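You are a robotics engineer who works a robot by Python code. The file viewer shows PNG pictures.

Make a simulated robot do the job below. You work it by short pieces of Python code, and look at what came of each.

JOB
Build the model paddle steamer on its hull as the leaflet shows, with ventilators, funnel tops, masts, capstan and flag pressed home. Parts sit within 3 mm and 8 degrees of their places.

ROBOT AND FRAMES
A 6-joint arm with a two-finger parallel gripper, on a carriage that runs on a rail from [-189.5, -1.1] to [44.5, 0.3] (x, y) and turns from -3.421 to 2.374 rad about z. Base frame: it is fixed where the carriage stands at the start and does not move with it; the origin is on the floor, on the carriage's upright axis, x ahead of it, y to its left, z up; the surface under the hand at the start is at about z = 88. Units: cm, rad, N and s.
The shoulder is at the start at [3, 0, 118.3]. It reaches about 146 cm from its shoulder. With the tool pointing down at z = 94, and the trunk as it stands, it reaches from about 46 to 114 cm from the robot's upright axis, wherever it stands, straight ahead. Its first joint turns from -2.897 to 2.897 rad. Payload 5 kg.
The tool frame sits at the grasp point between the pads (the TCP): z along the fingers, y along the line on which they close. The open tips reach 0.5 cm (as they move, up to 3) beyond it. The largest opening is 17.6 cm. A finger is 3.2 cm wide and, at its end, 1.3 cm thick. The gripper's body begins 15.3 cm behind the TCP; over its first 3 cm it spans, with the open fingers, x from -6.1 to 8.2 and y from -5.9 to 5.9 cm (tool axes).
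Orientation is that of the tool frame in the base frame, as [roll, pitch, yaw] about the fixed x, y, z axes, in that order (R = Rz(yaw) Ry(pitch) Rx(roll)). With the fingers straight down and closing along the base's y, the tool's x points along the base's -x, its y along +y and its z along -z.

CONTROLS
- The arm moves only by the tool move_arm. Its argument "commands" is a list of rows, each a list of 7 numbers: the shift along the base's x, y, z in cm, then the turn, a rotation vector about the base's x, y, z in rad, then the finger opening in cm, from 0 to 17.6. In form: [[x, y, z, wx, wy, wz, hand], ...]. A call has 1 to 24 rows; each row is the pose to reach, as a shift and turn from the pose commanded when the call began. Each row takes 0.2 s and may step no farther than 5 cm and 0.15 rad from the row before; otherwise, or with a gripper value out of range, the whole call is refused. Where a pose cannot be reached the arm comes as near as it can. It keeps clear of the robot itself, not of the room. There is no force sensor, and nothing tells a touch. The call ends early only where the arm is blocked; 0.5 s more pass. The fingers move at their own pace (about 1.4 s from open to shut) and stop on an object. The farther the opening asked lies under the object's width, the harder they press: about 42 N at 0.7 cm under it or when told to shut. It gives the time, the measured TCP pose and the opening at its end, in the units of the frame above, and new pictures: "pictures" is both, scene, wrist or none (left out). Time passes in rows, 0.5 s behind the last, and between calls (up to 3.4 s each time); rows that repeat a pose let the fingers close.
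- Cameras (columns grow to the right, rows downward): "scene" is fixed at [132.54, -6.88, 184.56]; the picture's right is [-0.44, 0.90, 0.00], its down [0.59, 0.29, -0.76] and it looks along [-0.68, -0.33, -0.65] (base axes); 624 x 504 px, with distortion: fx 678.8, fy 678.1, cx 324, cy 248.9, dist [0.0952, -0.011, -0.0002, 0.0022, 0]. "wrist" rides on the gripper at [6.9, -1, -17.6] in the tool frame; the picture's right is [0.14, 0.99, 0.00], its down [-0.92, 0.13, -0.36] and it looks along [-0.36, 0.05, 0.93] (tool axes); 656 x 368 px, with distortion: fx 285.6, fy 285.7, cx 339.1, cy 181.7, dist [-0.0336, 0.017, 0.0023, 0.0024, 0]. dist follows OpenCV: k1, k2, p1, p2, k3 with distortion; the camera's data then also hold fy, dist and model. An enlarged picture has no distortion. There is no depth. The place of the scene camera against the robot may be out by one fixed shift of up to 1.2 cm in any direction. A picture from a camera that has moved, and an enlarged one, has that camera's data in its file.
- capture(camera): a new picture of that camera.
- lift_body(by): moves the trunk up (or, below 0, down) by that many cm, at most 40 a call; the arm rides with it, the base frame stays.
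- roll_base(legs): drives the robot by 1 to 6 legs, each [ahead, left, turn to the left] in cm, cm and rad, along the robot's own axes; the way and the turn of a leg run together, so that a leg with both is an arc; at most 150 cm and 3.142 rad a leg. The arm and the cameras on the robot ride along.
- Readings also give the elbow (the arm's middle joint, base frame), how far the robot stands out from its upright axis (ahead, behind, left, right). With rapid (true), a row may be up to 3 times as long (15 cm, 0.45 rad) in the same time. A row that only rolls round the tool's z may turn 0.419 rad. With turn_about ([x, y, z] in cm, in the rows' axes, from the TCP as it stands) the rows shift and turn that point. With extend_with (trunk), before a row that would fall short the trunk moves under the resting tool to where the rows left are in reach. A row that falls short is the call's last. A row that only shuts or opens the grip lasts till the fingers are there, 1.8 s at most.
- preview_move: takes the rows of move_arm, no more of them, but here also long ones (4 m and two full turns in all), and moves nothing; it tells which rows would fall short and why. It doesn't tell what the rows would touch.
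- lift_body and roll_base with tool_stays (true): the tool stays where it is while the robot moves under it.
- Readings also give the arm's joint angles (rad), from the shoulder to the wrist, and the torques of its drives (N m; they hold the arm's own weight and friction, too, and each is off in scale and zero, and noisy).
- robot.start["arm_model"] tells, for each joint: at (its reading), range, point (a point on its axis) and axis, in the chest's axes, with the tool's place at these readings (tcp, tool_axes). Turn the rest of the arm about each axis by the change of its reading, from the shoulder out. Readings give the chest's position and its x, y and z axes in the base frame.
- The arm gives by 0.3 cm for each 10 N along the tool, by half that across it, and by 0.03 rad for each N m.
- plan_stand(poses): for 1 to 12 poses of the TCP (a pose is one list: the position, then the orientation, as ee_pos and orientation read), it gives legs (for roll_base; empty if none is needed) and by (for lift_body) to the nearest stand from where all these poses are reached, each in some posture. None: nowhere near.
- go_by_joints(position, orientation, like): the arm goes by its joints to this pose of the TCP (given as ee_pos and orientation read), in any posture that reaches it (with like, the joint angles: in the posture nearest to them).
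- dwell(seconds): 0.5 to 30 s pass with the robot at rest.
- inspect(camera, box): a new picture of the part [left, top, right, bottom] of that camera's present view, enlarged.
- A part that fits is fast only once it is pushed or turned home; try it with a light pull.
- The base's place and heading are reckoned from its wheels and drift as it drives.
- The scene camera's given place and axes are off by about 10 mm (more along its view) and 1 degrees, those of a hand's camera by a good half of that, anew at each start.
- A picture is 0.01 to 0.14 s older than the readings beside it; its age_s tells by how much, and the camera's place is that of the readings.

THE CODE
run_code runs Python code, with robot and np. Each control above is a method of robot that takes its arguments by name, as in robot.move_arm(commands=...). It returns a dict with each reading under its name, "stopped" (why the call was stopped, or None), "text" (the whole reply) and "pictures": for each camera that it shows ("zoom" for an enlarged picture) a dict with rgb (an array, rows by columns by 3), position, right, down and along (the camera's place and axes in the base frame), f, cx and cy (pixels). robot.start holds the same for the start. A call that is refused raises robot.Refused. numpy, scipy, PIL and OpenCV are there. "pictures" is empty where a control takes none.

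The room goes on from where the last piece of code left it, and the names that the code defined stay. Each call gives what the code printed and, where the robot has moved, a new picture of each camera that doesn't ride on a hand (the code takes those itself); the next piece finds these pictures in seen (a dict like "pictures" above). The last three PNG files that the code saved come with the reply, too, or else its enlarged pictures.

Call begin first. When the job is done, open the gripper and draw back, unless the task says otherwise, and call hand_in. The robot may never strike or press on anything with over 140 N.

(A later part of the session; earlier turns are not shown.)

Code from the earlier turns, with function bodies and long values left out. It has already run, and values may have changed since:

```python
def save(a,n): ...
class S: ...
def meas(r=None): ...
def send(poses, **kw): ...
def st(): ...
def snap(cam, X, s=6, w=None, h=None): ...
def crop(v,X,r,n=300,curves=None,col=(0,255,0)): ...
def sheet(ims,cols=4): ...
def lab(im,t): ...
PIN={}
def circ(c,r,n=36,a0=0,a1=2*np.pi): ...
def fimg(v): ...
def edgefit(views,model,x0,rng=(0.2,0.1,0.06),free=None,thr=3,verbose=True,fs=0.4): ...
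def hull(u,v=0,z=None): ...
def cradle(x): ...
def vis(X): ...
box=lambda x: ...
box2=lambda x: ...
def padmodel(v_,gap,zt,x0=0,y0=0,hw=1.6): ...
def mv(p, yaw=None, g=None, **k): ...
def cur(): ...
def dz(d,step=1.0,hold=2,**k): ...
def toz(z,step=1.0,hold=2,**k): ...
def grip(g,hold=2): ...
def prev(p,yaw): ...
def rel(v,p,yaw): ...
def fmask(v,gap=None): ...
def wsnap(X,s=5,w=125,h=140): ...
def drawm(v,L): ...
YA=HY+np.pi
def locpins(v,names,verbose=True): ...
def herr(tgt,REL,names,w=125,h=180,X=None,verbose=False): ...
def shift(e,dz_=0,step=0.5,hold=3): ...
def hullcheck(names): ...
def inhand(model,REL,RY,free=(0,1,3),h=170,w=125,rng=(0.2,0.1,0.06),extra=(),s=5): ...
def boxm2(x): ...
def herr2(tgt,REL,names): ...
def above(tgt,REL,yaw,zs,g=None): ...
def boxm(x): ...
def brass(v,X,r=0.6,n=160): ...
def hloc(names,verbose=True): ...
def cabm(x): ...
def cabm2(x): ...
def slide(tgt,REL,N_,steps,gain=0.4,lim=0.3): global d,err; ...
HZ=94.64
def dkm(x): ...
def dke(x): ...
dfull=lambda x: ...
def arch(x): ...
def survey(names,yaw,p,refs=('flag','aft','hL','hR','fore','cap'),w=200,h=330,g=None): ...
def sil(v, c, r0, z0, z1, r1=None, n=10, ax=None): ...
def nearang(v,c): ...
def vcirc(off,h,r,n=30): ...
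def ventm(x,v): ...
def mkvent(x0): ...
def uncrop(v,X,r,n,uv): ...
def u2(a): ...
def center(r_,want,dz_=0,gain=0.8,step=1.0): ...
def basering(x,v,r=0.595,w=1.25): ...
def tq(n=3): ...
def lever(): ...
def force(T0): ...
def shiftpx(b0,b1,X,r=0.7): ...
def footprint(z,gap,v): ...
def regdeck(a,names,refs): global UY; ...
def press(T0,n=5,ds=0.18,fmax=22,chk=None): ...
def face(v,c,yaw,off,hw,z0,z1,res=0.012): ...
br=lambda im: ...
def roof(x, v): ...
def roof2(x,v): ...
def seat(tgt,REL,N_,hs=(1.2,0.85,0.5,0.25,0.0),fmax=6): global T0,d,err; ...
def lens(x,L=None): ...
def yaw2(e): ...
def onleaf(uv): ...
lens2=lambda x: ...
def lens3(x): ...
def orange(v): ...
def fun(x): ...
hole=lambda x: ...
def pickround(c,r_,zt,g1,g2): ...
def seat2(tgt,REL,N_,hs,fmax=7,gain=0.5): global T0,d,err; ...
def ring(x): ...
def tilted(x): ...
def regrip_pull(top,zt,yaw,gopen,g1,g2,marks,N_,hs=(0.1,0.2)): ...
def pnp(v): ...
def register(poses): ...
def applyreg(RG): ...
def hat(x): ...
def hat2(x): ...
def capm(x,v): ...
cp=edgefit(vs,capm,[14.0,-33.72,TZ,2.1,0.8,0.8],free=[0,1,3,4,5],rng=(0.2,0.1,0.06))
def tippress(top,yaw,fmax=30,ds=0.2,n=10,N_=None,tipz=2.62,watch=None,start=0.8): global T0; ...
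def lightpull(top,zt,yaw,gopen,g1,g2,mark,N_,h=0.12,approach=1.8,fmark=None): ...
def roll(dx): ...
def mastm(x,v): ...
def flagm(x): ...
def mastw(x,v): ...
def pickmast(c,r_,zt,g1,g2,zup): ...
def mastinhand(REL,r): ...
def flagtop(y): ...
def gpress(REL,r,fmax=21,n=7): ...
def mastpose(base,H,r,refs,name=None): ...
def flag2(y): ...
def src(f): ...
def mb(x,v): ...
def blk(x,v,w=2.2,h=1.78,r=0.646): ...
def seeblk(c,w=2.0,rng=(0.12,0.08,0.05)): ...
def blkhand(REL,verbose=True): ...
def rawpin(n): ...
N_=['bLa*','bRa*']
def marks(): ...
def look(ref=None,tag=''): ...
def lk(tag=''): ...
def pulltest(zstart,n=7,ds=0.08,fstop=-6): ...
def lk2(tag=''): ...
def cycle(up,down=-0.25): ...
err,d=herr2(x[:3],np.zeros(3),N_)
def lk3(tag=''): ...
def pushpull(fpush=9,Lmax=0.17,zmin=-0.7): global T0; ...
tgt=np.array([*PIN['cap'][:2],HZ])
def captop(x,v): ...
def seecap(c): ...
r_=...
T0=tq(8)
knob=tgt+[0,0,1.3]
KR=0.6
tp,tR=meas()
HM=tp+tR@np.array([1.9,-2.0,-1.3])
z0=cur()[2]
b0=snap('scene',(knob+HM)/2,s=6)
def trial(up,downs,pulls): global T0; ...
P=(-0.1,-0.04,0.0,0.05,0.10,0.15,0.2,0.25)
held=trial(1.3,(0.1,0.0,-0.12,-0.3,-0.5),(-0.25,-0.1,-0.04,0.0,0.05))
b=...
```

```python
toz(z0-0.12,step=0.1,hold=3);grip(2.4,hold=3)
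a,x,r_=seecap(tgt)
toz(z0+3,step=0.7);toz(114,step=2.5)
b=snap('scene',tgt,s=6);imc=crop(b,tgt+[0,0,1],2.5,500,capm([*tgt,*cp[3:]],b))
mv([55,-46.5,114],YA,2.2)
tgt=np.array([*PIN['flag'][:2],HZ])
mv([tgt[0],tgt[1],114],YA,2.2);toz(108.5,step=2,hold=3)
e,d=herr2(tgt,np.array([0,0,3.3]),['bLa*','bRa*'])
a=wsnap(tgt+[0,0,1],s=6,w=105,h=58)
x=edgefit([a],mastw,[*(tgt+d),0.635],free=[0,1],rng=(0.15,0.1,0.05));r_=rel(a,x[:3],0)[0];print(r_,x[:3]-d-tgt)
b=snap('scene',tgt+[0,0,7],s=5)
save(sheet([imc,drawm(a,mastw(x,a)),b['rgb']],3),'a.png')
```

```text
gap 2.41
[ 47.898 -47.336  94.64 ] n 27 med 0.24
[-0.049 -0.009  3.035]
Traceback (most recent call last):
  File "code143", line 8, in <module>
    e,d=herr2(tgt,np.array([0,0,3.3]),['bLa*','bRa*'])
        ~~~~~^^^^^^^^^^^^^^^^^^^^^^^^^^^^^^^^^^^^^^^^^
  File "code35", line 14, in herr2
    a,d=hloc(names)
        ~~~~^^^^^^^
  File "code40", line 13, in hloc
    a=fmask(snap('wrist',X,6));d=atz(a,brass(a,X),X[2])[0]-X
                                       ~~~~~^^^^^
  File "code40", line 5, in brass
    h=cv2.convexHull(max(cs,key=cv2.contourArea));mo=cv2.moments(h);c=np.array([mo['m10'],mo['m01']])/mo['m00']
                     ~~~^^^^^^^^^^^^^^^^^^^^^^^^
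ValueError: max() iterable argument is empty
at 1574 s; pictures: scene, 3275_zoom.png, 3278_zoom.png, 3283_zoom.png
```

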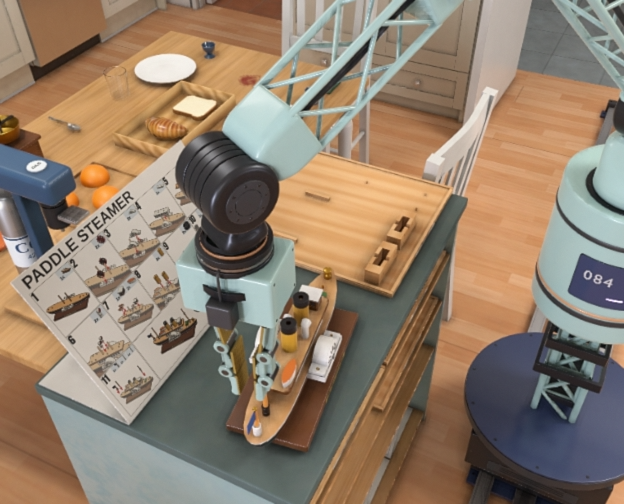

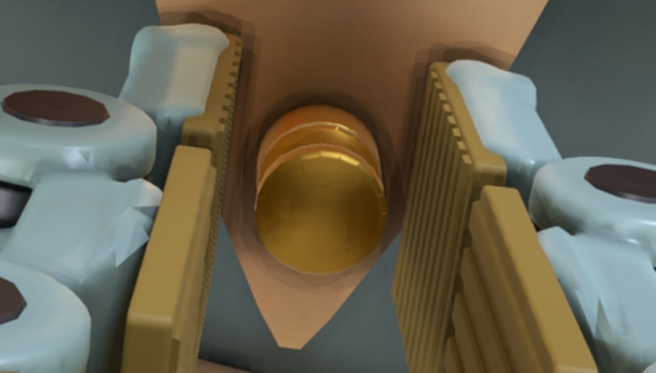

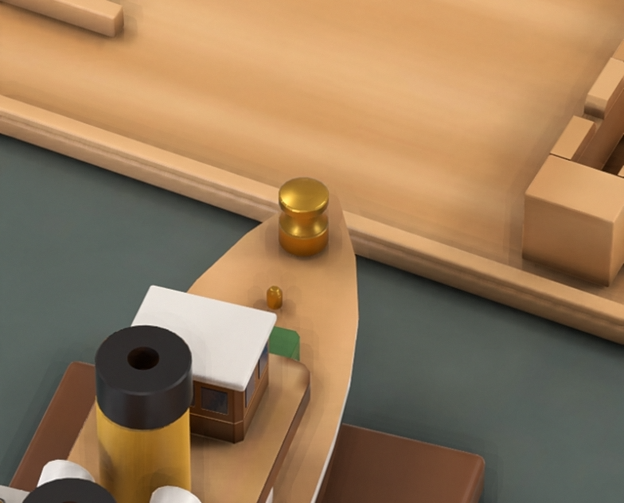

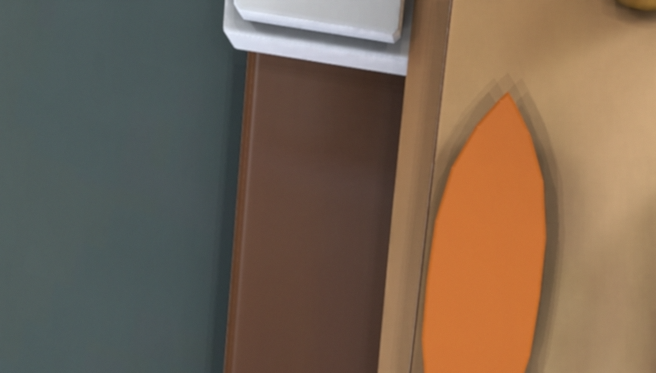

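```python
def seewhite(c,r=0.635,rng=(0.15,0.1,0.05)):
    a=wsnap(np.array(c[:3])+[0,0,1],s=6,w=105,h=58)
    x=edgefit([a],mastw,[*c[:3],r],free=[0,1],rng=rng);r_=rel(a,x[:3],0)[0];print(r_)
    return a,x,r_
a,x,r_=seewhite(tgt)
a2=wsnap(tgt+[-1.5,0,4],s=5,w=125,h=140)
b=snap('scene',tgt+[0,0,7],s=5)
save(sheet([drawm(a,mastw(x,a)),a2['rgb'],b['rgb']],3),'a.png');st()
```

```text
[ 82.974 -42.091  94.64    0.635] n 39 med 0.56
[-0.018  0.073 13.85 ]
cmd [ 82.916 -42.173 108.547] yaw 0.149 err [ 0.114 -0.087 -0.067] rot [0.001 0.002 0.004] gap 2.17 tq [-5.7, -79.14, 2.42, -19.21, 0.33, 0.62, 0.25] q [0.489, 0.756, 0.0, 1.363, 0.002, 1.025, -0.639] chest [0.22, -0.01, 118.29]
at 1574 s; pictures: a.png
```

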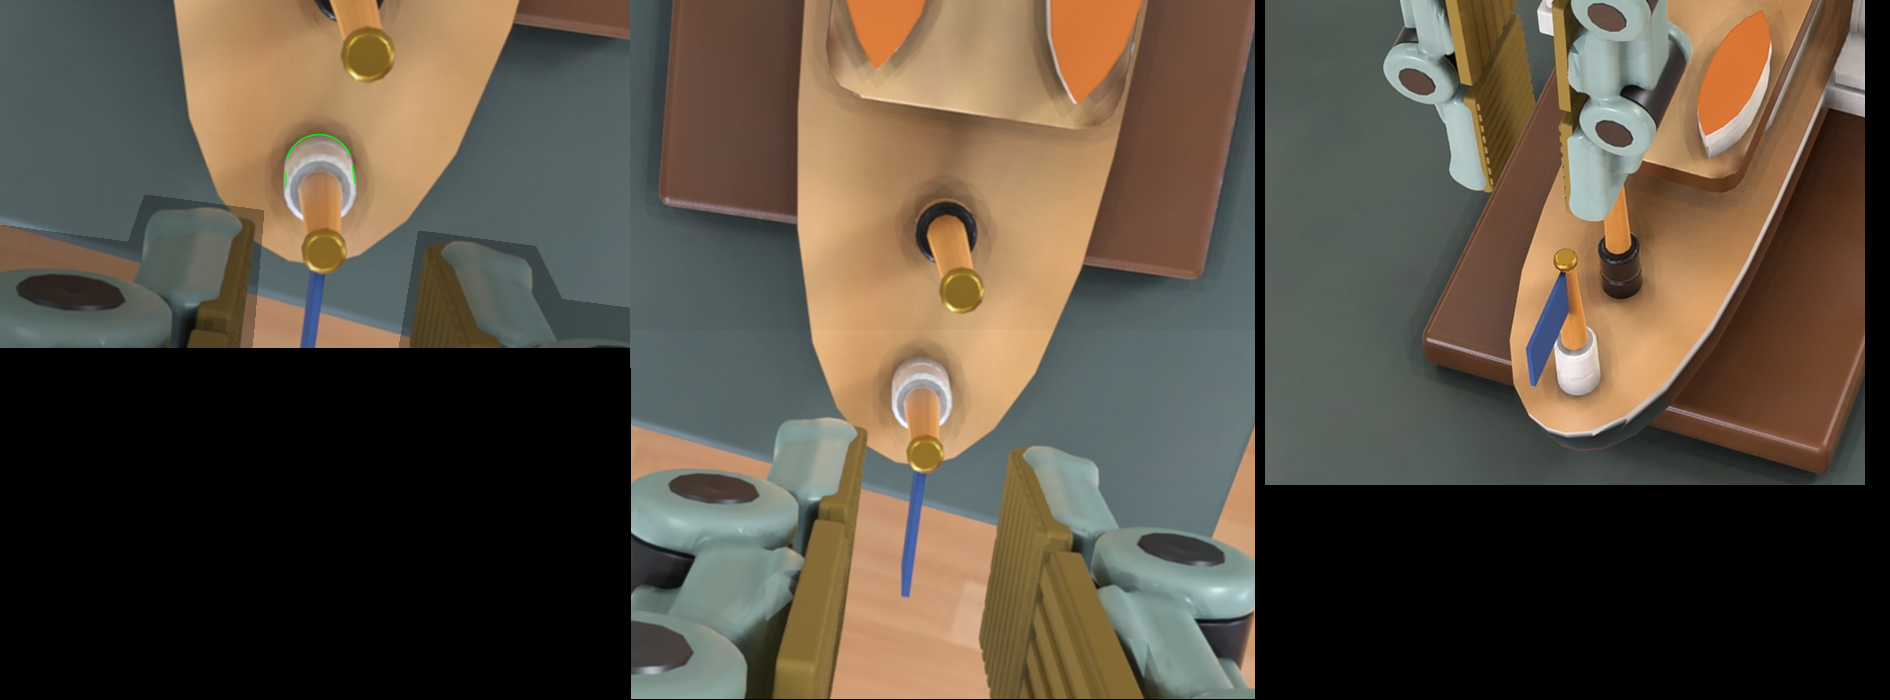

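```python
center(r_,(0,-0.005),103-cur()[2],step=1.0);a,x,r_=seewhite(tgt)
center(r_,(0,-0.005),HZ+4.6-cur()[2],step=1.0);a,x,r_=seewhite(tgt)
center(r_,(0,-0.005),HZ+3.3-cur()[2],gain=0.7,step=0.4);a,x,r_=seewhite(tgt)
if abs(r_[1]+0.005)>0.03:
    center(r_,(r_[0],-0.005),0,gain=0.8);a,x,r_=seewhite(tgt)
b=snap('scene',tgt+[0,0,4],s=6)
save(sheet([drawm(a,mastw(x,a)),b['rgb']],2),'a.png')
```

```text
[ 83.002 -42.043  94.64    0.635] n 39 med 0.55
[-0.013 -0.002  8.37 ]
[ 82.96  -42.055  94.64    0.635] n 39 med 0.35
[0.016 0.001 4.61 ]
[ 82.974 -42.106  94.64    0.635] n 38 med 0.32
[0.014 0.004 3.32 ]
at 1579 s; pictures: scene, a.png
```

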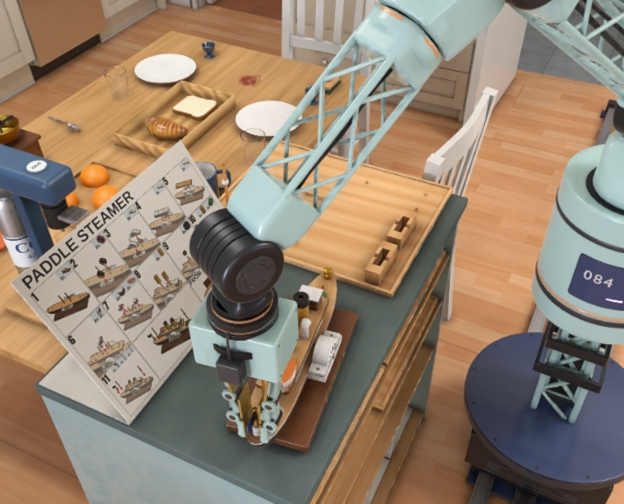

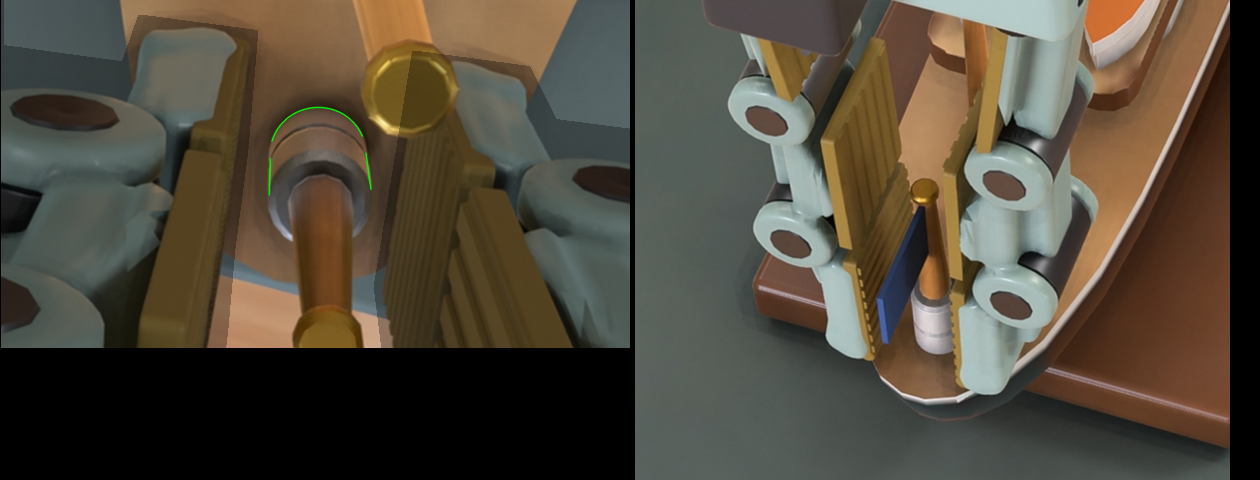

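```python
def trial2(up,downs,fgoal=-1.7,zmax=0.2):
    global T0
    print('--- from',up)
    toz(z0+up,step=0.2,hold=3);toz(z0+0.25,step=0.2,hold=3);T0=tq(8)
    lk3('top ')
    for zz in downs:
        toz(z0+zz,step=0.1,hold=3);F_,k,h,lag,b=lk3('down')
        if F_>11: break
    toz(z0-0.2,step=0.1,hold=3);F_,k0,h,lag,b=lk3('ease')
    zz=-0.12
    while zz<zmax:
        zz+=0.045;toz(z0+zz,step=0.1,hold=3);F_,k,h,lag,b=lk3('pull')
        if k[1]-k0[1]>0.04: print('came up');return False
        if F_<fgoal:
            F2=(tq(10)[1]-T0[1])/lever();F_,k,h,lag,b=lk3('  F2 %.1f'%F2)
            if F2<fgoal and k[1]-k0[1]<0.04:
                print('HELD');toz(z0+zz-0.15,step=0.1,hold=3);lk3('neut');return True
    print('unclear');return None
T0=tq(8)
grip(1.7);grip(0.6,hold=3)
knob=tgt+[0,0,6.2];KR=0.5;HM=marks();z0=cur()[2];b0=snap('scene',(knob+HM)/2,s=6)
save(sheet([crop(b0,knob,KR,400),crop(b0,HM,1.0,400),b0['rgb']],3),'m.png')
lk3('grip')
for zz in (0.05,0.10,0.15,0.2,0.26,0.32,0.38):
    toz(z0+zz,step=0.1,hold=3);F_,k,h,lag,b=lk3('pull')
    if k[1]>0.04: break
held=trial2(1.3,(0.12,0.0,-0.12,-0.3,-0.45,-0.6))
```

```text
gap 1.69
gap 1.28
grip cmd 0.00 F   0.5 part [0.    0.001] hand [0. 0.] lag 0.00 [-0.74 -0.37 -0.57  0.04  0.04]
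pull cmd 0.05 F   0.3 part [-0.     0.001] hand [-0.     0.001] lag 0.05 [-0.33 -0.39  0.25  0.12  0.09]
pull cmd 0.10 F  -0.0 part [-0.     0.001] hand [-0.     0.001] lag 0.10 [ 0.34  0.21  0.08 -0.05  0.05]
pull cmd 0.15 F  -3.1 part [-0.007  0.002] hand [-0.007  0.005] lag 0.14 [-0.46 -0.98 -2.35 -0.05 -0.12]
pull cmd 0.20 F  -2.8 part [-0.005  0.002] hand [-0.006  0.008] lag 0.19 [ 0.3  -0.87 -1.03  0.03 -0.21]
pull cmd 0.26 F   0.6 part [-0.019  0.118] hand [-0.017  0.12 ] lag 0.09 [ 0.21 -0.1  -0.17  0.05 -0.02]
--- from 1.3
top  cmd 0.25 F   0.4 part [-0.038  0.098] hand [-0.035  0.1  ] lag 0.11 [-0.08 -0.03 -0.57  0.06 -0.01]
down cmd 0.12 F   0.5 part [-0.003  0.004] hand [-0.005  0.011] lag 0.10 [ 0.11 -0.25 -1.46  0.07  0.09]
down cmd 0.00 F   2.7 part [-0.002  0.003] hand [-0.005  0.011] lag -0.02 [-0.21 -0.34  0.16 -0.08 -0.18]
down cmd -0.12 F   5.2 part [0.001 0.007] hand [-0.001  0.016] lag -0.14 [-0.25  0.13  0.37  0.05 -0.34]
down cmd -0.30 F   8.9 part [0.005 0.006] hand [0.    0.022] lag -0.33 [-0.06 -0.13  2.04 -0.04 -0.53]
down cmd -0.45 F  11.5 part [0.006 0.004] hand [0.001 0.022] lag -0.48 [ 0.31 -0.21  2.66  0.04 -0.54]
ease cmd -0.20 F   6.5 part [0.004 0.003] hand [0.    0.022] lag -0.23 [ 1.   -0.08  1.04 -0.06 -0.16]
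pull cmd -0.08 F   4.3 part [0.003 0.002] hand [-0.001  0.022] lag -0.11 [-0.78  0.28  1.22  0.01 -0.05]
pull cmd -0.03 F   3.4 part [0.003 0.001] hand [-0.001  0.02 ] lag -0.06 [-0.07  0.02  1.02 -0.04  0.05]
pull cmd 0.02 F   1.1 part [ 0.001 -0.   ] hand [-0.002  0.02 ] lag -0.01 [ 0.79  0.31 -0.38 -0.02  0.04]
pull cmd 0.06 F  -0.3 part [ 0.001 -0.   ] hand [-0.002  0.02 ] lag 0.03 [ 0.43  0.33 -1.28 -0.08 -0.06]
pull cmd 0.11 F  -2.6 part [-0.002 -0.001] hand [-0.003  0.02 ] lag 0.08 [ 0.46  0.09 -1.25 -0.06 -0.18]
  F2 -3.2 cmd 0.11 F  -3.2 part [-0.002 -0.001] hand [-0.003  0.02 ] lag 0.08 [-0.12  0.37 -1.75 -0.01 -0.26]
HELD
neut cmd -0.05 F   2.0 part [0.001 0.   ] hand [-0.001  0.021] lag -0.07 [-0.3   0.05 -0.08  0.03 -0.17]
at 1644 s; pictures: scene, m.png
```

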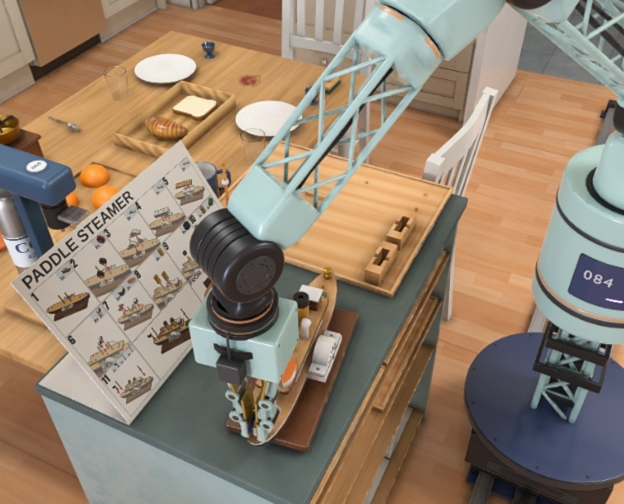

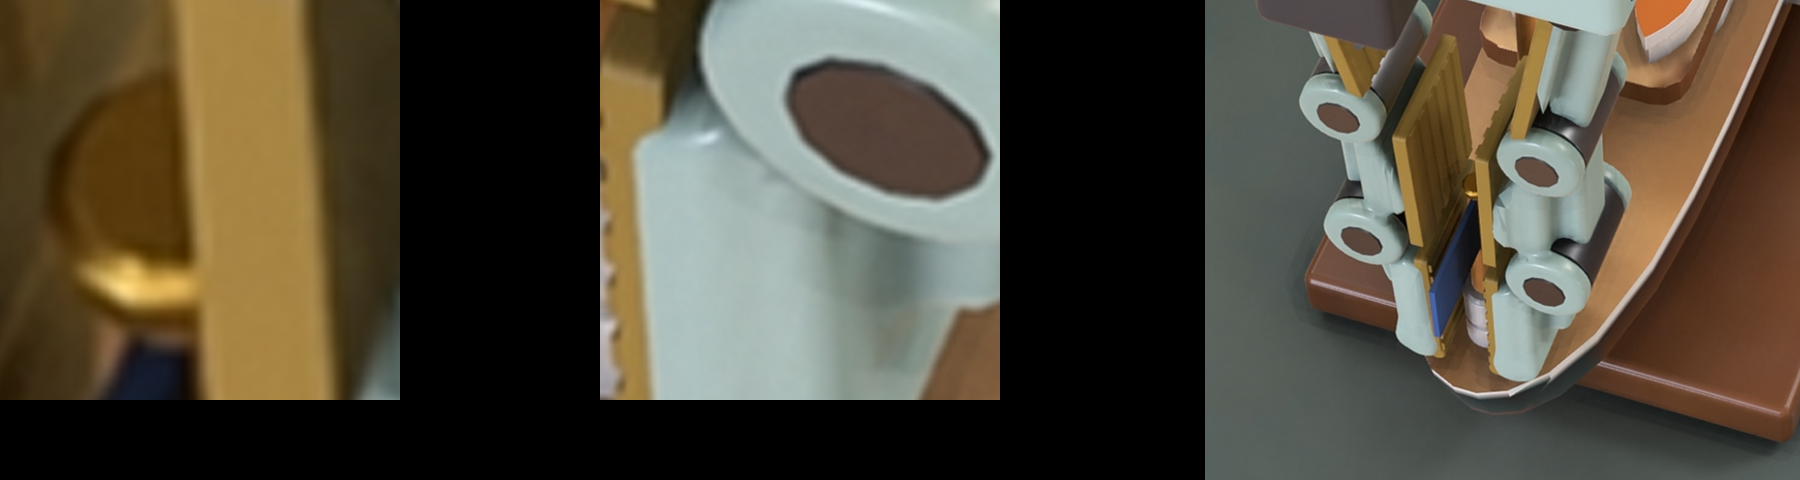

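```python
grip(2.2,hold=3)
a,x,r_=seewhite(tgt)
toz(z0+3,step=0.7);toz(109.5,step=1.5,hold=3)
a2=wsnap(tgt+[0,0,4],s=5,w=125,h=140)
tgt=np.array([*PIN['aft'][:2],HZ])
mv([tgt[0],tgt[1],109.5],YA,2.2)
e,d=herr2(tgt,np.array([0,0,3.3]),N_);shift(e*0.9,-1.0)
a,x,r_=seeblk(tgt+d)
center(r_,(0,-0.005),103-cur()[2],step=1.0);a,x,r_=seeblk(tgt)
center(r_,(0,-0.005),HZ+4.6-cur()[2],step=1.0);a,x,r_=seeblk(tgt)
center(r_,(0,-0.005),HZ+3.3-cur()[2],gain=0.7,step=0.4);a,x,r_=seeblk(tgt)
if abs(r_[1]+0.005)>0.03:
    center(r_,(r_[0],-0.005),0,gain=0.8);a,x,r_=seeblk(tgt)
b=snap('scene',tgt+[0,0,4],s=6)
save(sheet([a2['rgb'],crop(a,tgt+[0,0,0.8],1.8,600,blk(x,a)),b['rgb']],3),'a.png')
```

```text
gap 2.16
[ 83.007 -42.08   94.64    0.635] n 38 med 0.32
[-0.007 -0.001  3.258]
   bLa* [-0.047  0.028]   bRa* [-0.048  0.009] err [ 0.095 -0.039 11.59 ] dyaw 0.0030 z-cmd 0.060 gap 2.16 tq -77.97 [-18.5, 0.49, -0.02, 0.23]
[ 79.419 -42.599  94.64 ] n 43 med 0.04
[-0.064 -0.046 13.875]
[ 79.409 -42.609  94.64 ] n 42 med 0.18
[-0.065  0.026  8.375]
[ 79.377 -42.594  94.64 ] n 43 med 0.18
[-0.002  0.035  4.675]
[ 79.426 -42.619  94.64 ] n 43 med 0.2
[ 0.069 -0.     3.28 ]
at 1656 s; pictures: scene, a.png
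```

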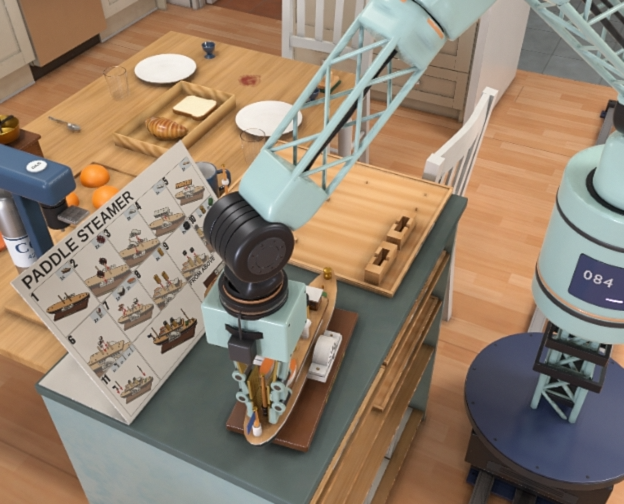

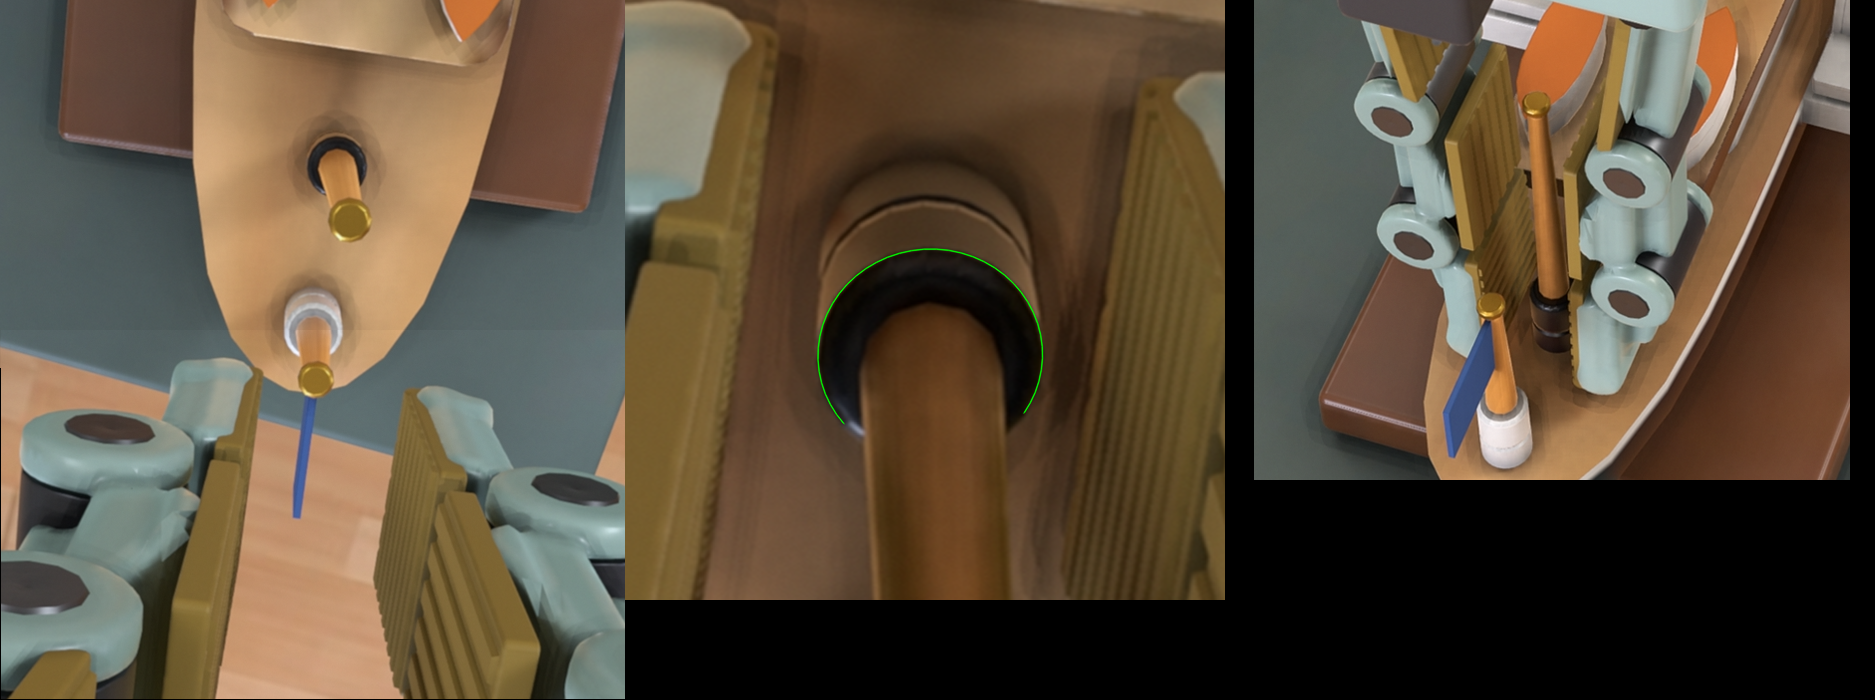

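```python
T0=tq(8)
grip(1.7);grip(0.6,hold=3)
knob=tgt+[0,0,9.65];KR=0.6;HM=marks();z0=cur()[2];b0=snap('scene',(knob+HM)/2,s=6)
lk3('grip')
for zz in (0.05,0.10,0.15,0.2,0.26,0.32,0.38):
    toz(z0+zz,step=0.1,hold=3);F_,k,h,lag,b=lk3('pull')
    if k[1]>0.04: break
held=trial2(1.3,(0.12,0.0,-0.12,-0.3,-0.45,-0.6));save(b['rgb'],'b.png')
```

```text
gap 1.64
gap 1.29
grip cmd 0.00 F  -0.5 part [-0.004 -0.003] hand [-0.005 -0.012] lag 0.02 [ 0.66  0.28  0.91 -0.1  -0.04]
pull cmd 0.05 F  -1.5 part [-0.035  0.114] hand [-0.022  0.092] lag -0.08 [-0.27 -0.17  0.03 -0.12 -0.01]
--- from 1.3
top  cmd 0.25 F  -0.2 part [-0.026  0.242] hand [-0.013  0.215] lag -0.05 [ 0.5  -0.45 -0.94 -0.01 -0.05]
down cmd 0.12 F  -0.6 part [-0.023  0.108] hand [-0.013  0.088] lag -0.00 [-0.15  0.65 -0.56  0.04 -0.16]
down cmd 0.00 F  -0.4 part [-0.018  0.045] hand [-0.01   0.029] lag -0.04 [ 0.1   0.17  0.04  0.07 -0.15]
down cmd -0.12 F   3.2 part [0.022 0.028] hand [0.008 0.008] lag -0.13 [ 0.5   0.68  3.4  -0.2   1.23]
down cmd -0.30 F   6.6 part [0.017 0.038] hand [-0.002  0.032] lag -0.34 [ 2.13  0.21  3.1  -0.61  0.19]
down cmd -0.45 F   8.2 part [0.02  0.024] hand [0.001 0.027] lag -0.49 [ 0.97  0.02  3.46  0.04 -0.45]
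down cmd -0.60 F  12.6 part [ 0.018 -0.007] hand [ 0.004 -0.004] lag -0.59 [-0.2   0.02  4.55  0.04 -0.49]
ease cmd -0.20 F   2.5 part [ 0.013 -0.002] hand [ 0.006 -0.003] lag -0.20 [ 0.22  0.91  0.65  0.04 -0.13]
pull cmd -0.08 F  -0.3 part [0.011 0.   ] hand [0.006 0.003] lag -0.08 [ 0.77  0.35 -0.07  0.13 -0.32]
pull cmd -0.03 F  -0.7 part [ 0.01  -0.004] hand [0.004 0.   ] lag -0.03 [-0.39 -0.37  0.19  0.11 -0.29]
pull cmd 0.02 F  -3.3 part [ 0.011 -0.013] hand [-0.001 -0.004] lag 0.02 [ 0.65  0.34 -0.74  0.09 -0.29]
  F2 -2.8 cmd 0.02 F  -3.2 part [ 0.014 -0.003] hand [0.    0.006] lag 0.01 [ 0.62 -0.55 -0.32  0.05 -0.49]
HELD
neut cmd -0.14 F  -0.9 part [ 0.013 -0.006] hand [0.002 0.005] lag -0.14 [-0.24 -0.11 -0.45  0.15 -0.5 ]
at 1711 s; pictures: scene, b.png
```

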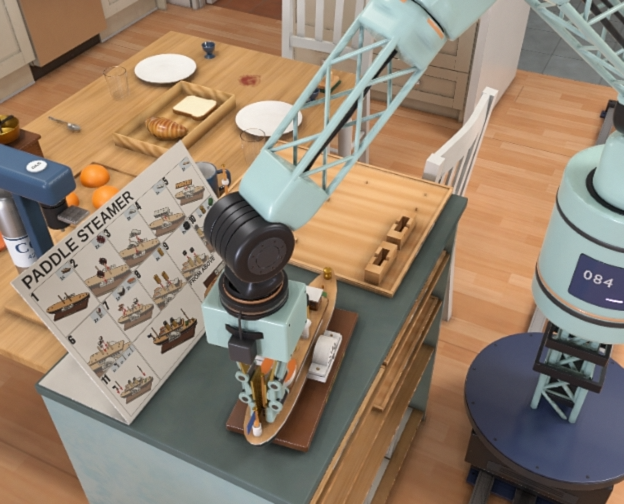

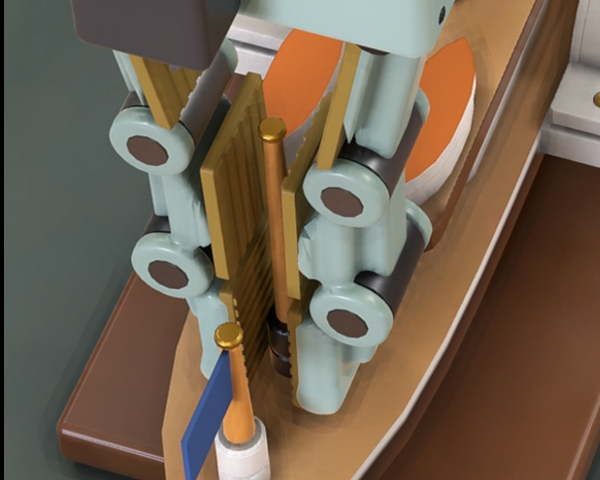

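```python
def recheck(gopen,g1,g2,fgoal=-1.7,zmax=0.25):
    global T0,z0,b0
    grip(gopen,hold=3);T0=tq(10)
    a,x,r_=SEE(tgt)
    grip(g1);grip(g2,hold=3);z0=cur()[2];b0=snap('scene',(knob+HM)/2,s=6)
    lk3('grip');toz(z0-0.15,step=0.1,hold=3);F_,k0,h,lag,b=lk3('down')
    zz=-0.1
    while zz<zmax:
        zz+=0.04;toz(z0+zz,step=0.1,hold=3);F_,k,h,lag,b=lk3('pull')
        if k[1]-k0[1]>0.045: print('came up');return False
        if F_<fgoal:
            F2=(tq(10)[1]-T0[1])/lever();F_,k,h,lag,b=lk3('  F2 %.1f'%F2)
            if F2<fgoal and k[1]-k0[1]<0.045:
                print('HELD');toz(z0+zz-0.18,step=0.1,hold=3);lk3('neut');return True
    print('unclear');return None
SEE=seeblk
toz(z0-0.2,step=0.1,hold=3);lk3('rel ')
held=recheck(2.2,1.6,0.95);save(b['rgb'],'b.png')
```

```text
rel  cmd -0.20 F   2.7 part [ 0.015 -0.01 ] hand [-0.     0.003] lag -0.20 [-0.13 -0.55  1.58  0.08 -0.19]
gap 2.16
[ 79.37  -42.576  94.64 ] n 43 med 0.18
[ 0.056 -0.004  3.09 ]
gap 1.56
gap 1.28
grip cmd 0.00 F  -0.1 part [0.002 0.007] hand [-0.004  0.003] lag -0.00 [-0.3  -0.27  0.52 -0.1   0.04]
down cmd -0.15 F   2.3 part [-0.001  0.018] hand [ 0.    -0.005] lag -0.14 [ 0.07 -0.07  1.46  0.08 -0.11]
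pull cmd -0.06 F   0.7 part [-0.003  0.019] hand [ 0.001 -0.01 ] lag -0.05 [-0.06 -0.35 -0.56 -0.06  0.15]
pull cmd -0.02 F  -0.5 part [-0.004  0.019] hand [ 0.001 -0.01 ] lag -0.01 [ 0.04 -0.24  0.13  0.13  0.08]
pull cmd 0.02 F   0.3 part [-0.004  0.019] hand [ 0.001 -0.01 ] lag 0.03 [-0.33  0.38  0.63  0.   -0.04]
pull cmd 0.06 F  -0.4 part [-0.017  0.144] hand [-0.01   0.107] lag -0.09 [-0.66 -0.17 -0.72  0.04  0.01]
came up
at 1736 s; pictures: scene, b.png
```

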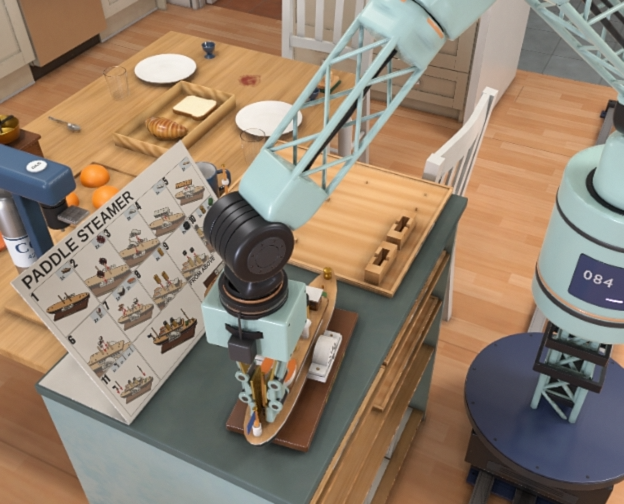

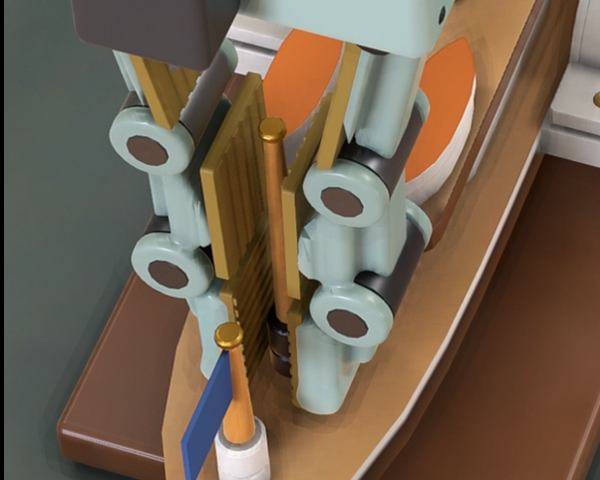

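```python
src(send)
def tr(by):
    r=robot.lift_body(by=by);S.last=r;S.p=S.p+[0,0,by];return r
lk3('now')
for by in (0.04,0.04,0.04,-0.04,-0.04,-0.04):
    r=tr(by);print(r['chest position'],r['stopped'],r['joint angles'],end=' ');lk3('trunk')
```

```text
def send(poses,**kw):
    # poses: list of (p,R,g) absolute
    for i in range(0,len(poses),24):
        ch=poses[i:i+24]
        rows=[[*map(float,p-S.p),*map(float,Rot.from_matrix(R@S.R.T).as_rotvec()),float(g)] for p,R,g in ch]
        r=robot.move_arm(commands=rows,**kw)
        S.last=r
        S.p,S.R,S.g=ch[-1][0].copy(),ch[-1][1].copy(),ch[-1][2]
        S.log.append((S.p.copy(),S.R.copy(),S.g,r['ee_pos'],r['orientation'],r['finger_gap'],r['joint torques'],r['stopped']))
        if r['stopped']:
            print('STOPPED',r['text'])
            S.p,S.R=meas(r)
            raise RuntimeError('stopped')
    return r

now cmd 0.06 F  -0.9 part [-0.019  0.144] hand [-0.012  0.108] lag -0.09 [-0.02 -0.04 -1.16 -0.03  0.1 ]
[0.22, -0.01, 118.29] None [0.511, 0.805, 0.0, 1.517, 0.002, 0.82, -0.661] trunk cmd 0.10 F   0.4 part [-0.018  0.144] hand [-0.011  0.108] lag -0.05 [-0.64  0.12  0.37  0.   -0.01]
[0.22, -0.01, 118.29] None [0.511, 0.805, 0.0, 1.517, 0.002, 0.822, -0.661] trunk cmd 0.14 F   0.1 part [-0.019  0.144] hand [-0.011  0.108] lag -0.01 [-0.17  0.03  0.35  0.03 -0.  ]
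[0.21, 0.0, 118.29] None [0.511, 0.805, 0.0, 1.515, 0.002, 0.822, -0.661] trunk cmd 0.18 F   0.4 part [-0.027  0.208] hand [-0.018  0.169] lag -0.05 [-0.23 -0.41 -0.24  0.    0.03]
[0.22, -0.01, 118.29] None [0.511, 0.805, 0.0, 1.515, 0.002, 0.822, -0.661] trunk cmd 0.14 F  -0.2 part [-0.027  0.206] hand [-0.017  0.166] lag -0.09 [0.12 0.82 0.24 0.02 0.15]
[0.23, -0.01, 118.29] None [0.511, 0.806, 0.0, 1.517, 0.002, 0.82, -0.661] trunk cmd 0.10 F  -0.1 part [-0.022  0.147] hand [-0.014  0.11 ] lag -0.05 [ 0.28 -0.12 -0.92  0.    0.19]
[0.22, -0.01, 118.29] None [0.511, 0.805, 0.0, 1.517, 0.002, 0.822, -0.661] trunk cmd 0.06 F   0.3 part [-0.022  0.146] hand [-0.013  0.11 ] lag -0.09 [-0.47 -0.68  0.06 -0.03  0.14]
at 1749 s; pictures: scene, 3615_zoom.png, 3620_zoom.png, 3625_zoom.png
```

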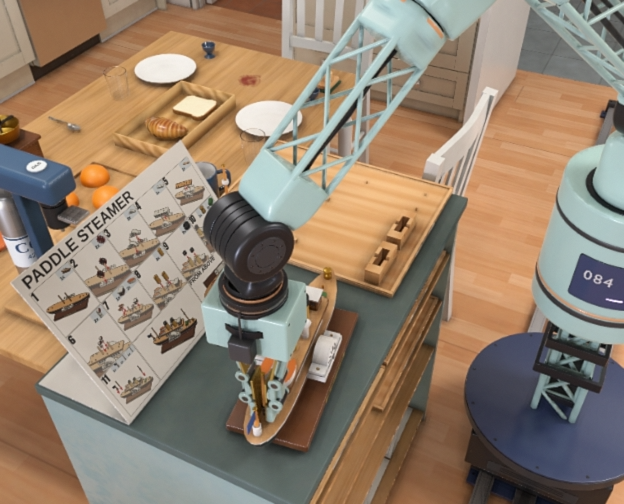

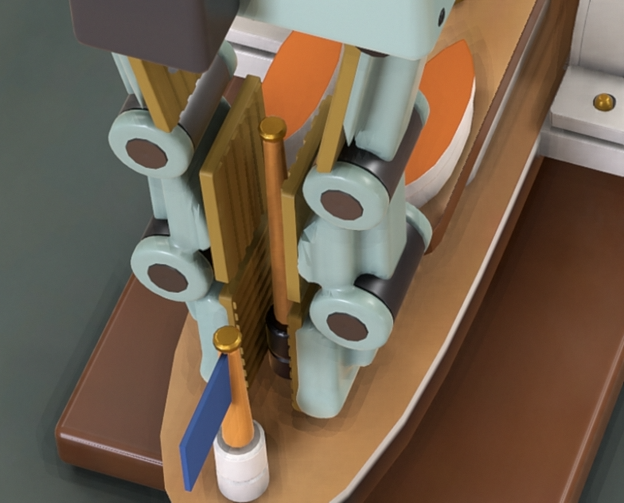

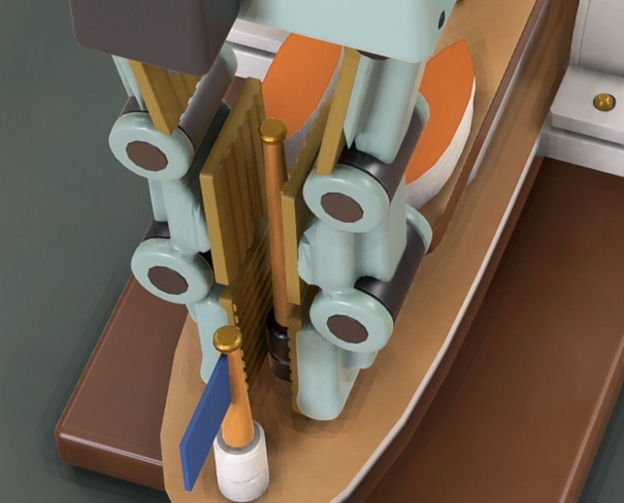

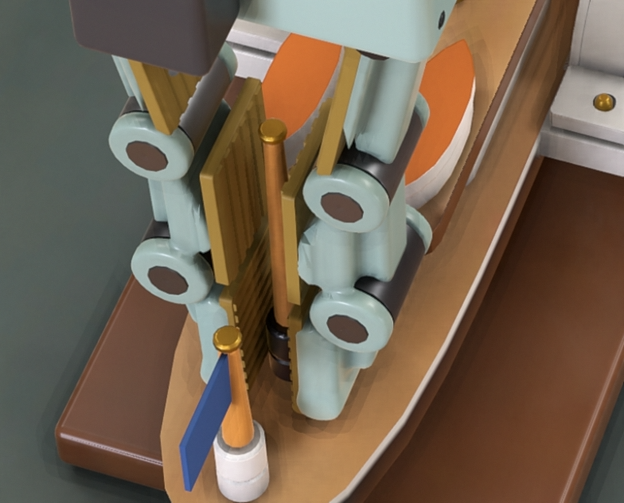

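```python
held=trial2(1.3,(0.12,0.0,-0.12,-0.3,-0.45,-0.6))
def probe(zs):
    ref=snap('scene',(knob+HM)/2,s=6);out=[]
    for z in zs:
        toz(z,step=0.1,hold=3);b=snap('scene',(knob+HM)/2,s=6);h=shiftpx(ref,b,HM,1.0)[0]
        print('z %.2f'%(z-HZ),h,S.last['joint angles']);out.append(h[1])
    return np.array(out)
if held:
    F_,k,h,lag,b=lk3('rel ');grip(2.2,hold=3)
    toz(HZ+3.1,step=0.1,hold=3)
    zs=HZ+3.1+0.03*np.arange(1,16);hs=probe(zs)
save(b['rgb'],'b.png')
```

```text
--- from 1.3
top  cmd 0.25 F  -0.1 part [0.015 0.199] hand [0.026 0.16 ] lag 0.03 [-0.8  -0.84 -0.63  0.08 -0.01]
down cmd 0.12 F   0.0 part [0.019 0.136] hand [0.029 0.102] lag -0.02 [-0.47 -1.06  0.59  0.1  -0.09]
down cmd 0.00 F   0.1 part [0.025 0.074] hand [0.032 0.043] lag -0.06 [-0.27 -0.69 -0.75  0.12 -0.05]
down cmd -0.12 F   1.4 part [0.008 0.024] hand [ 0.009 -0.005] lag -0.11 [-0.92 -0.45  1.25  0.28  0.45]
down cmd -0.30 F   5.1 part [0.    0.016] hand [ 0.005 -0.022] lag -0.27 [ 0.19 -0.03  2.5   0.07  0.09]
down cmd -0.45 F   8.9 part [-0.001  0.018] hand [ 0.004 -0.031] lag -0.41 [ 0.87 -0.15  3.12 -0.12 -0.14]
down cmd -0.60 F  11.5 part [-0.011  0.004] hand [ 0.003 -0.056] lag -0.52 [-0.83 -0.68  3.79  0.15 -0.34]
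ease cmd -0.20 F   3.4 part [0.029 0.041] hand [ 0.027 -0.031] lag -0.16 [ 0.36 -0.72  3.68 -0.03  1.7 ]
pull cmd -0.08 F  -0.4 part [0.01 0.03] hand [ 0.018 -0.034] lag -0.03 [ 0.12 -0.82  0.59  0.19  0.1 ]
pull cmd -0.03 F  -0.5 part [-0.001  0.02 ] hand [ 0.016 -0.043] lag 0.03 [-0.24 -0.31 -0.06  0.14 -0.01]
pull cmd 0.02 F  -3.6 part [-0.005  0.018] hand [ 0.014 -0.043] lag 0.07 [-0.19 -0.47 -2.12  0.2  -0.06]
  F2 -3.3 cmd 0.02 F  -3.6 part [-0.005  0.017] hand [ 0.014 -0.043] lag 0.07 [ 0.1   0.1  -2.02  0.06 -0.09]
HELD
neut cmd -0.14 F   1.5 part [0.015 0.023] hand [ 0.029 -0.034] lag -0.09 [-2.04 -0.6   1.12  0.46  0.7 ]
rel  cmd -0.14 F   1.0 part [0.016 0.026] hand [ 0.03  -0.027] lag -0.10 [-2.57 -0.53  1.08  0.5   0.66]
gap 2.21
z 3.13 [0.002 0.   ] [0.511, 0.806, 0.0, 1.52, -0.002, 0.815, -0.66]
z 3.16 [ 0.002 -0.001] [0.511, 0.806, 0.0, 1.52, -0.002, 0.815, -0.66]
z 3.19 [-0.004  0.053] [0.511, 0.805, 0.0, 1.518, -0.002, 0.817, -0.66]
z 3.22 [-0.003  0.054] [0.511, 0.805, 0.0, 1.518, -0.002, 0.817, -0.66]
z 3.25 [-0.002  0.053] [0.511, 0.805, 0.0, 1.518, -0.002, 0.817, -0.66]
z 3.28 [-0.01   0.115] [0.511, 0.805, 0.0, 1.518, -0.002, 0.819, -0.66]
z 3.31 [-0.01   0.116] [0.511, 0.805, 0.0, 1.518, -0.002, 0.819, -0.66]
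z 3.34 [-0.01   0.115] [0.511, 0.805, 0.0, 1.518, -0.002, 0.819, -0.66]
z 3.37 [-0.016  0.176] [0.511, 0.803, 0.0, 1.518, -0.002, 0.82, -0.66]
z 3.40 [-0.015  0.175] [0.511, 0.803, 0.0, 1.518, -0.002, 0.82, -0.66]
z 3.43 [-0.016  0.176] [0.511, 0.803, 0.0, 1.518, -0.002, 0.82, -0.66]
z 3.46 [-0.015  0.176] [0.511, 0.803, 0.0, 1.518, -0.002, 0.82, -0.66]
z 3.49 [-0.023  0.239] [0.511, 0.803, 0.0, 1.518, -0.002, 0.82, -0.66]
z 3.52 [-0.022  0.236] [0.511, 0.803, 0.0, 1.518, -0.002, 0.82, -0.66]
z 3.55 [-0.028  0.299] [0.511, 0.801, 0.0, 1.517, -0.002, 0.822, -0.66]
at 1811 s; pictures: scene, b.png
```

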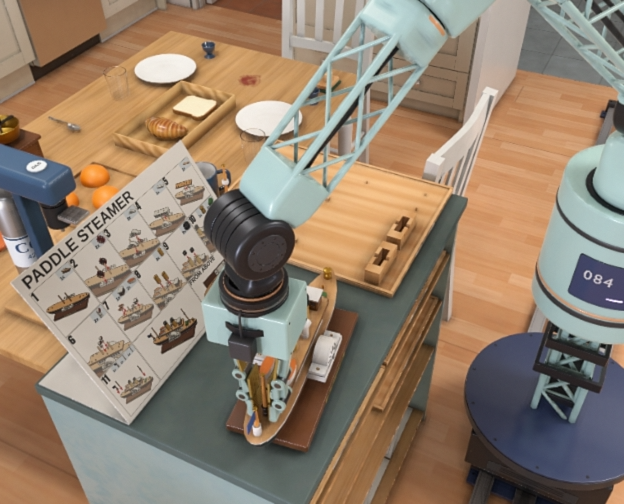

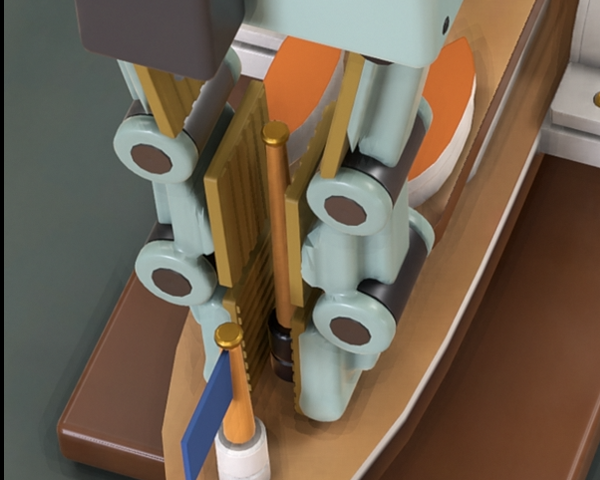

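```python
def finecheck(g1,g2,nets=(0.04,0.065)):
    global T0,z0,b0
    T0=tq(10)
    grip(g1);grip(g2,hold=3);z0=cur()[2];b0=snap('scene',(knob+HM)/2,s=6)
    F0,k0,h0,lag,b=lk3('grip')
    for n in nets:
        toz(z0-0.1,step=0.1,hold=2);toz(z0+n,step=0.1,hold=3)
        F2=(tq(10)[1]-T0[1])/lever();F_,k,h,lag,b=lk3('net %.3f F2 %.1f'%(n,F2))
        if k[1]>0.03 and h[1]>0.03: print('came up');return False
    toz(z0-0.05,step=0.1,hold=3);lk3('neut');return True
toz(HZ+3.3,step=0.15,hold=3);a,x,r_=seeblk(tgt)
if abs(r_[1]+0.005)>0.025:
    center(r_,(r_[0],-0.005),0.15,gain=0.9);dz(-0.15,hold=3);a,x,r_=seeblk(tgt)
HM=marks()
ok=finecheck(1.6,0.95);print(ok);save(b['rgb'],'b.png')
```

```text
[ 79.456 -42.607  94.64 ] n 43 med 0.19
[-0.008  0.018  3.38 ]
gap 1.57
gap 1.31
grip cmd 0.00 F  -0.2 part [0.    0.002] hand [-0.     0.002] lag -0.00 [ 1.15  0.32 -0.39 -0.04 -0.03]
net 0.040 F2 0.1 cmd 0.04 F  -0.8 part [ 0.002 -0.003] hand [-0.001 -0.001] lag 0.04 [ 0.57  0.29 -0.48  0.04  0.05]
net 0.065 F2 -0.0 cmd 0.06 F  -0.3 part [ 0.003 -0.001] hand [-0.002 -0.001] lag 0.07 [ 0.33  0.74 -0.24  0.    0.01]
neut cmd -0.05 F   2.6 part [ 0.005 -0.001] hand [-0.    -0.001] lag -0.05 [0.15 0.5  2.13 0.07 0.01]
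True
at 1839 s; pictures: scene, b.png
```

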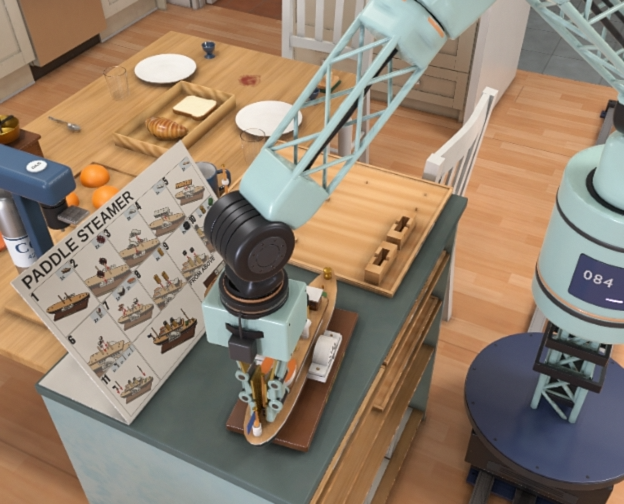

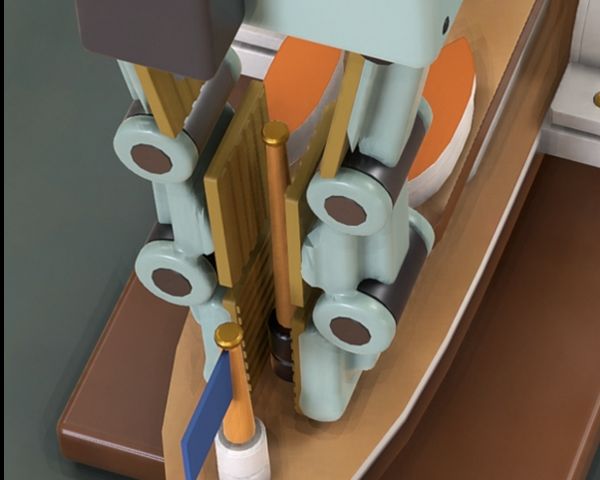

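```python
res_=None
for n in (0.03,0.06,0.075,0.09,0.105,0.12,0.135,0.15):
    toz(z0+n,step=0.1,hold=3);F2=(tq(8)[1]-T0[1])/lever();F_,k,h,lag,b=lk3('net %.3f F2 %.1f'%(n,F2))
    if k[1]>0.03 and h[1]>0.03: res_='loose';break
    if F2<-1.6 and F_<-1.2: res_='held';break
print(res_)
toz(z0-0.0,step=0.1,hold=3);F_,k,h,lag,b=lk3('neut');save(b['rgb'],'b.png')
```

```text
net 0.030 F2 -0.5 cmd 0.03 F   0.2 part [0.004 0.001] hand [-0.001 -0.001] lag 0.03 [-0.26  0.09  0.25 -0.06  0.06]
net 0.060 F2 -0.2 cmd 0.06 F   0.0 part [0.004 0.001] hand [-0.001 -0.001] lag 0.06 [ 0.73  0.08 -0.05  0.02  0.03]
net 0.075 F2 -0.2 cmd 0.08 F  -0.7 part [0.005 0.002] hand [-0.001 -0.001] lag 0.08 [ 0.36 -0.34 -0.07  0.09 -0.05]
net 0.090 F2 -0.1 cmd 0.09 F  -0.0 part [0.005 0.002] hand [-0.002 -0.002] lag 0.09 [-0.05  1.15  0.65 -0.08  0.  ]
net 0.105 F2 -0.6 cmd 0.11 F  -0.6 part [0.005 0.003] hand [-0.001 -0.001] lag 0.11 [ 0.69  0.7   0.37  0.05 -0.06]
net 0.120 F2 -0.1 cmd 0.12 F  -0.5 part [0.006 0.003] hand [-0.001 -0.002] lag 0.12 [ 0.57  0.35 -0.37  0.06 -0.03]
net 0.135 F2 -3.1 cmd 0.14 F  -3.1 part [0.001 0.001] hand [-0.004 -0.002] lag 0.14 [ 0.69  0.66 -1.32 -0.01 -0.08]
held
neut cmd 0.00 F  -1.4 part [0.003 0.001] hand [-0.003 -0.002] lag 0.00 [ 0.12  0.16 -0.11 -0.04 -0.04]
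at 1884 s; pictures: scene, b.png
```

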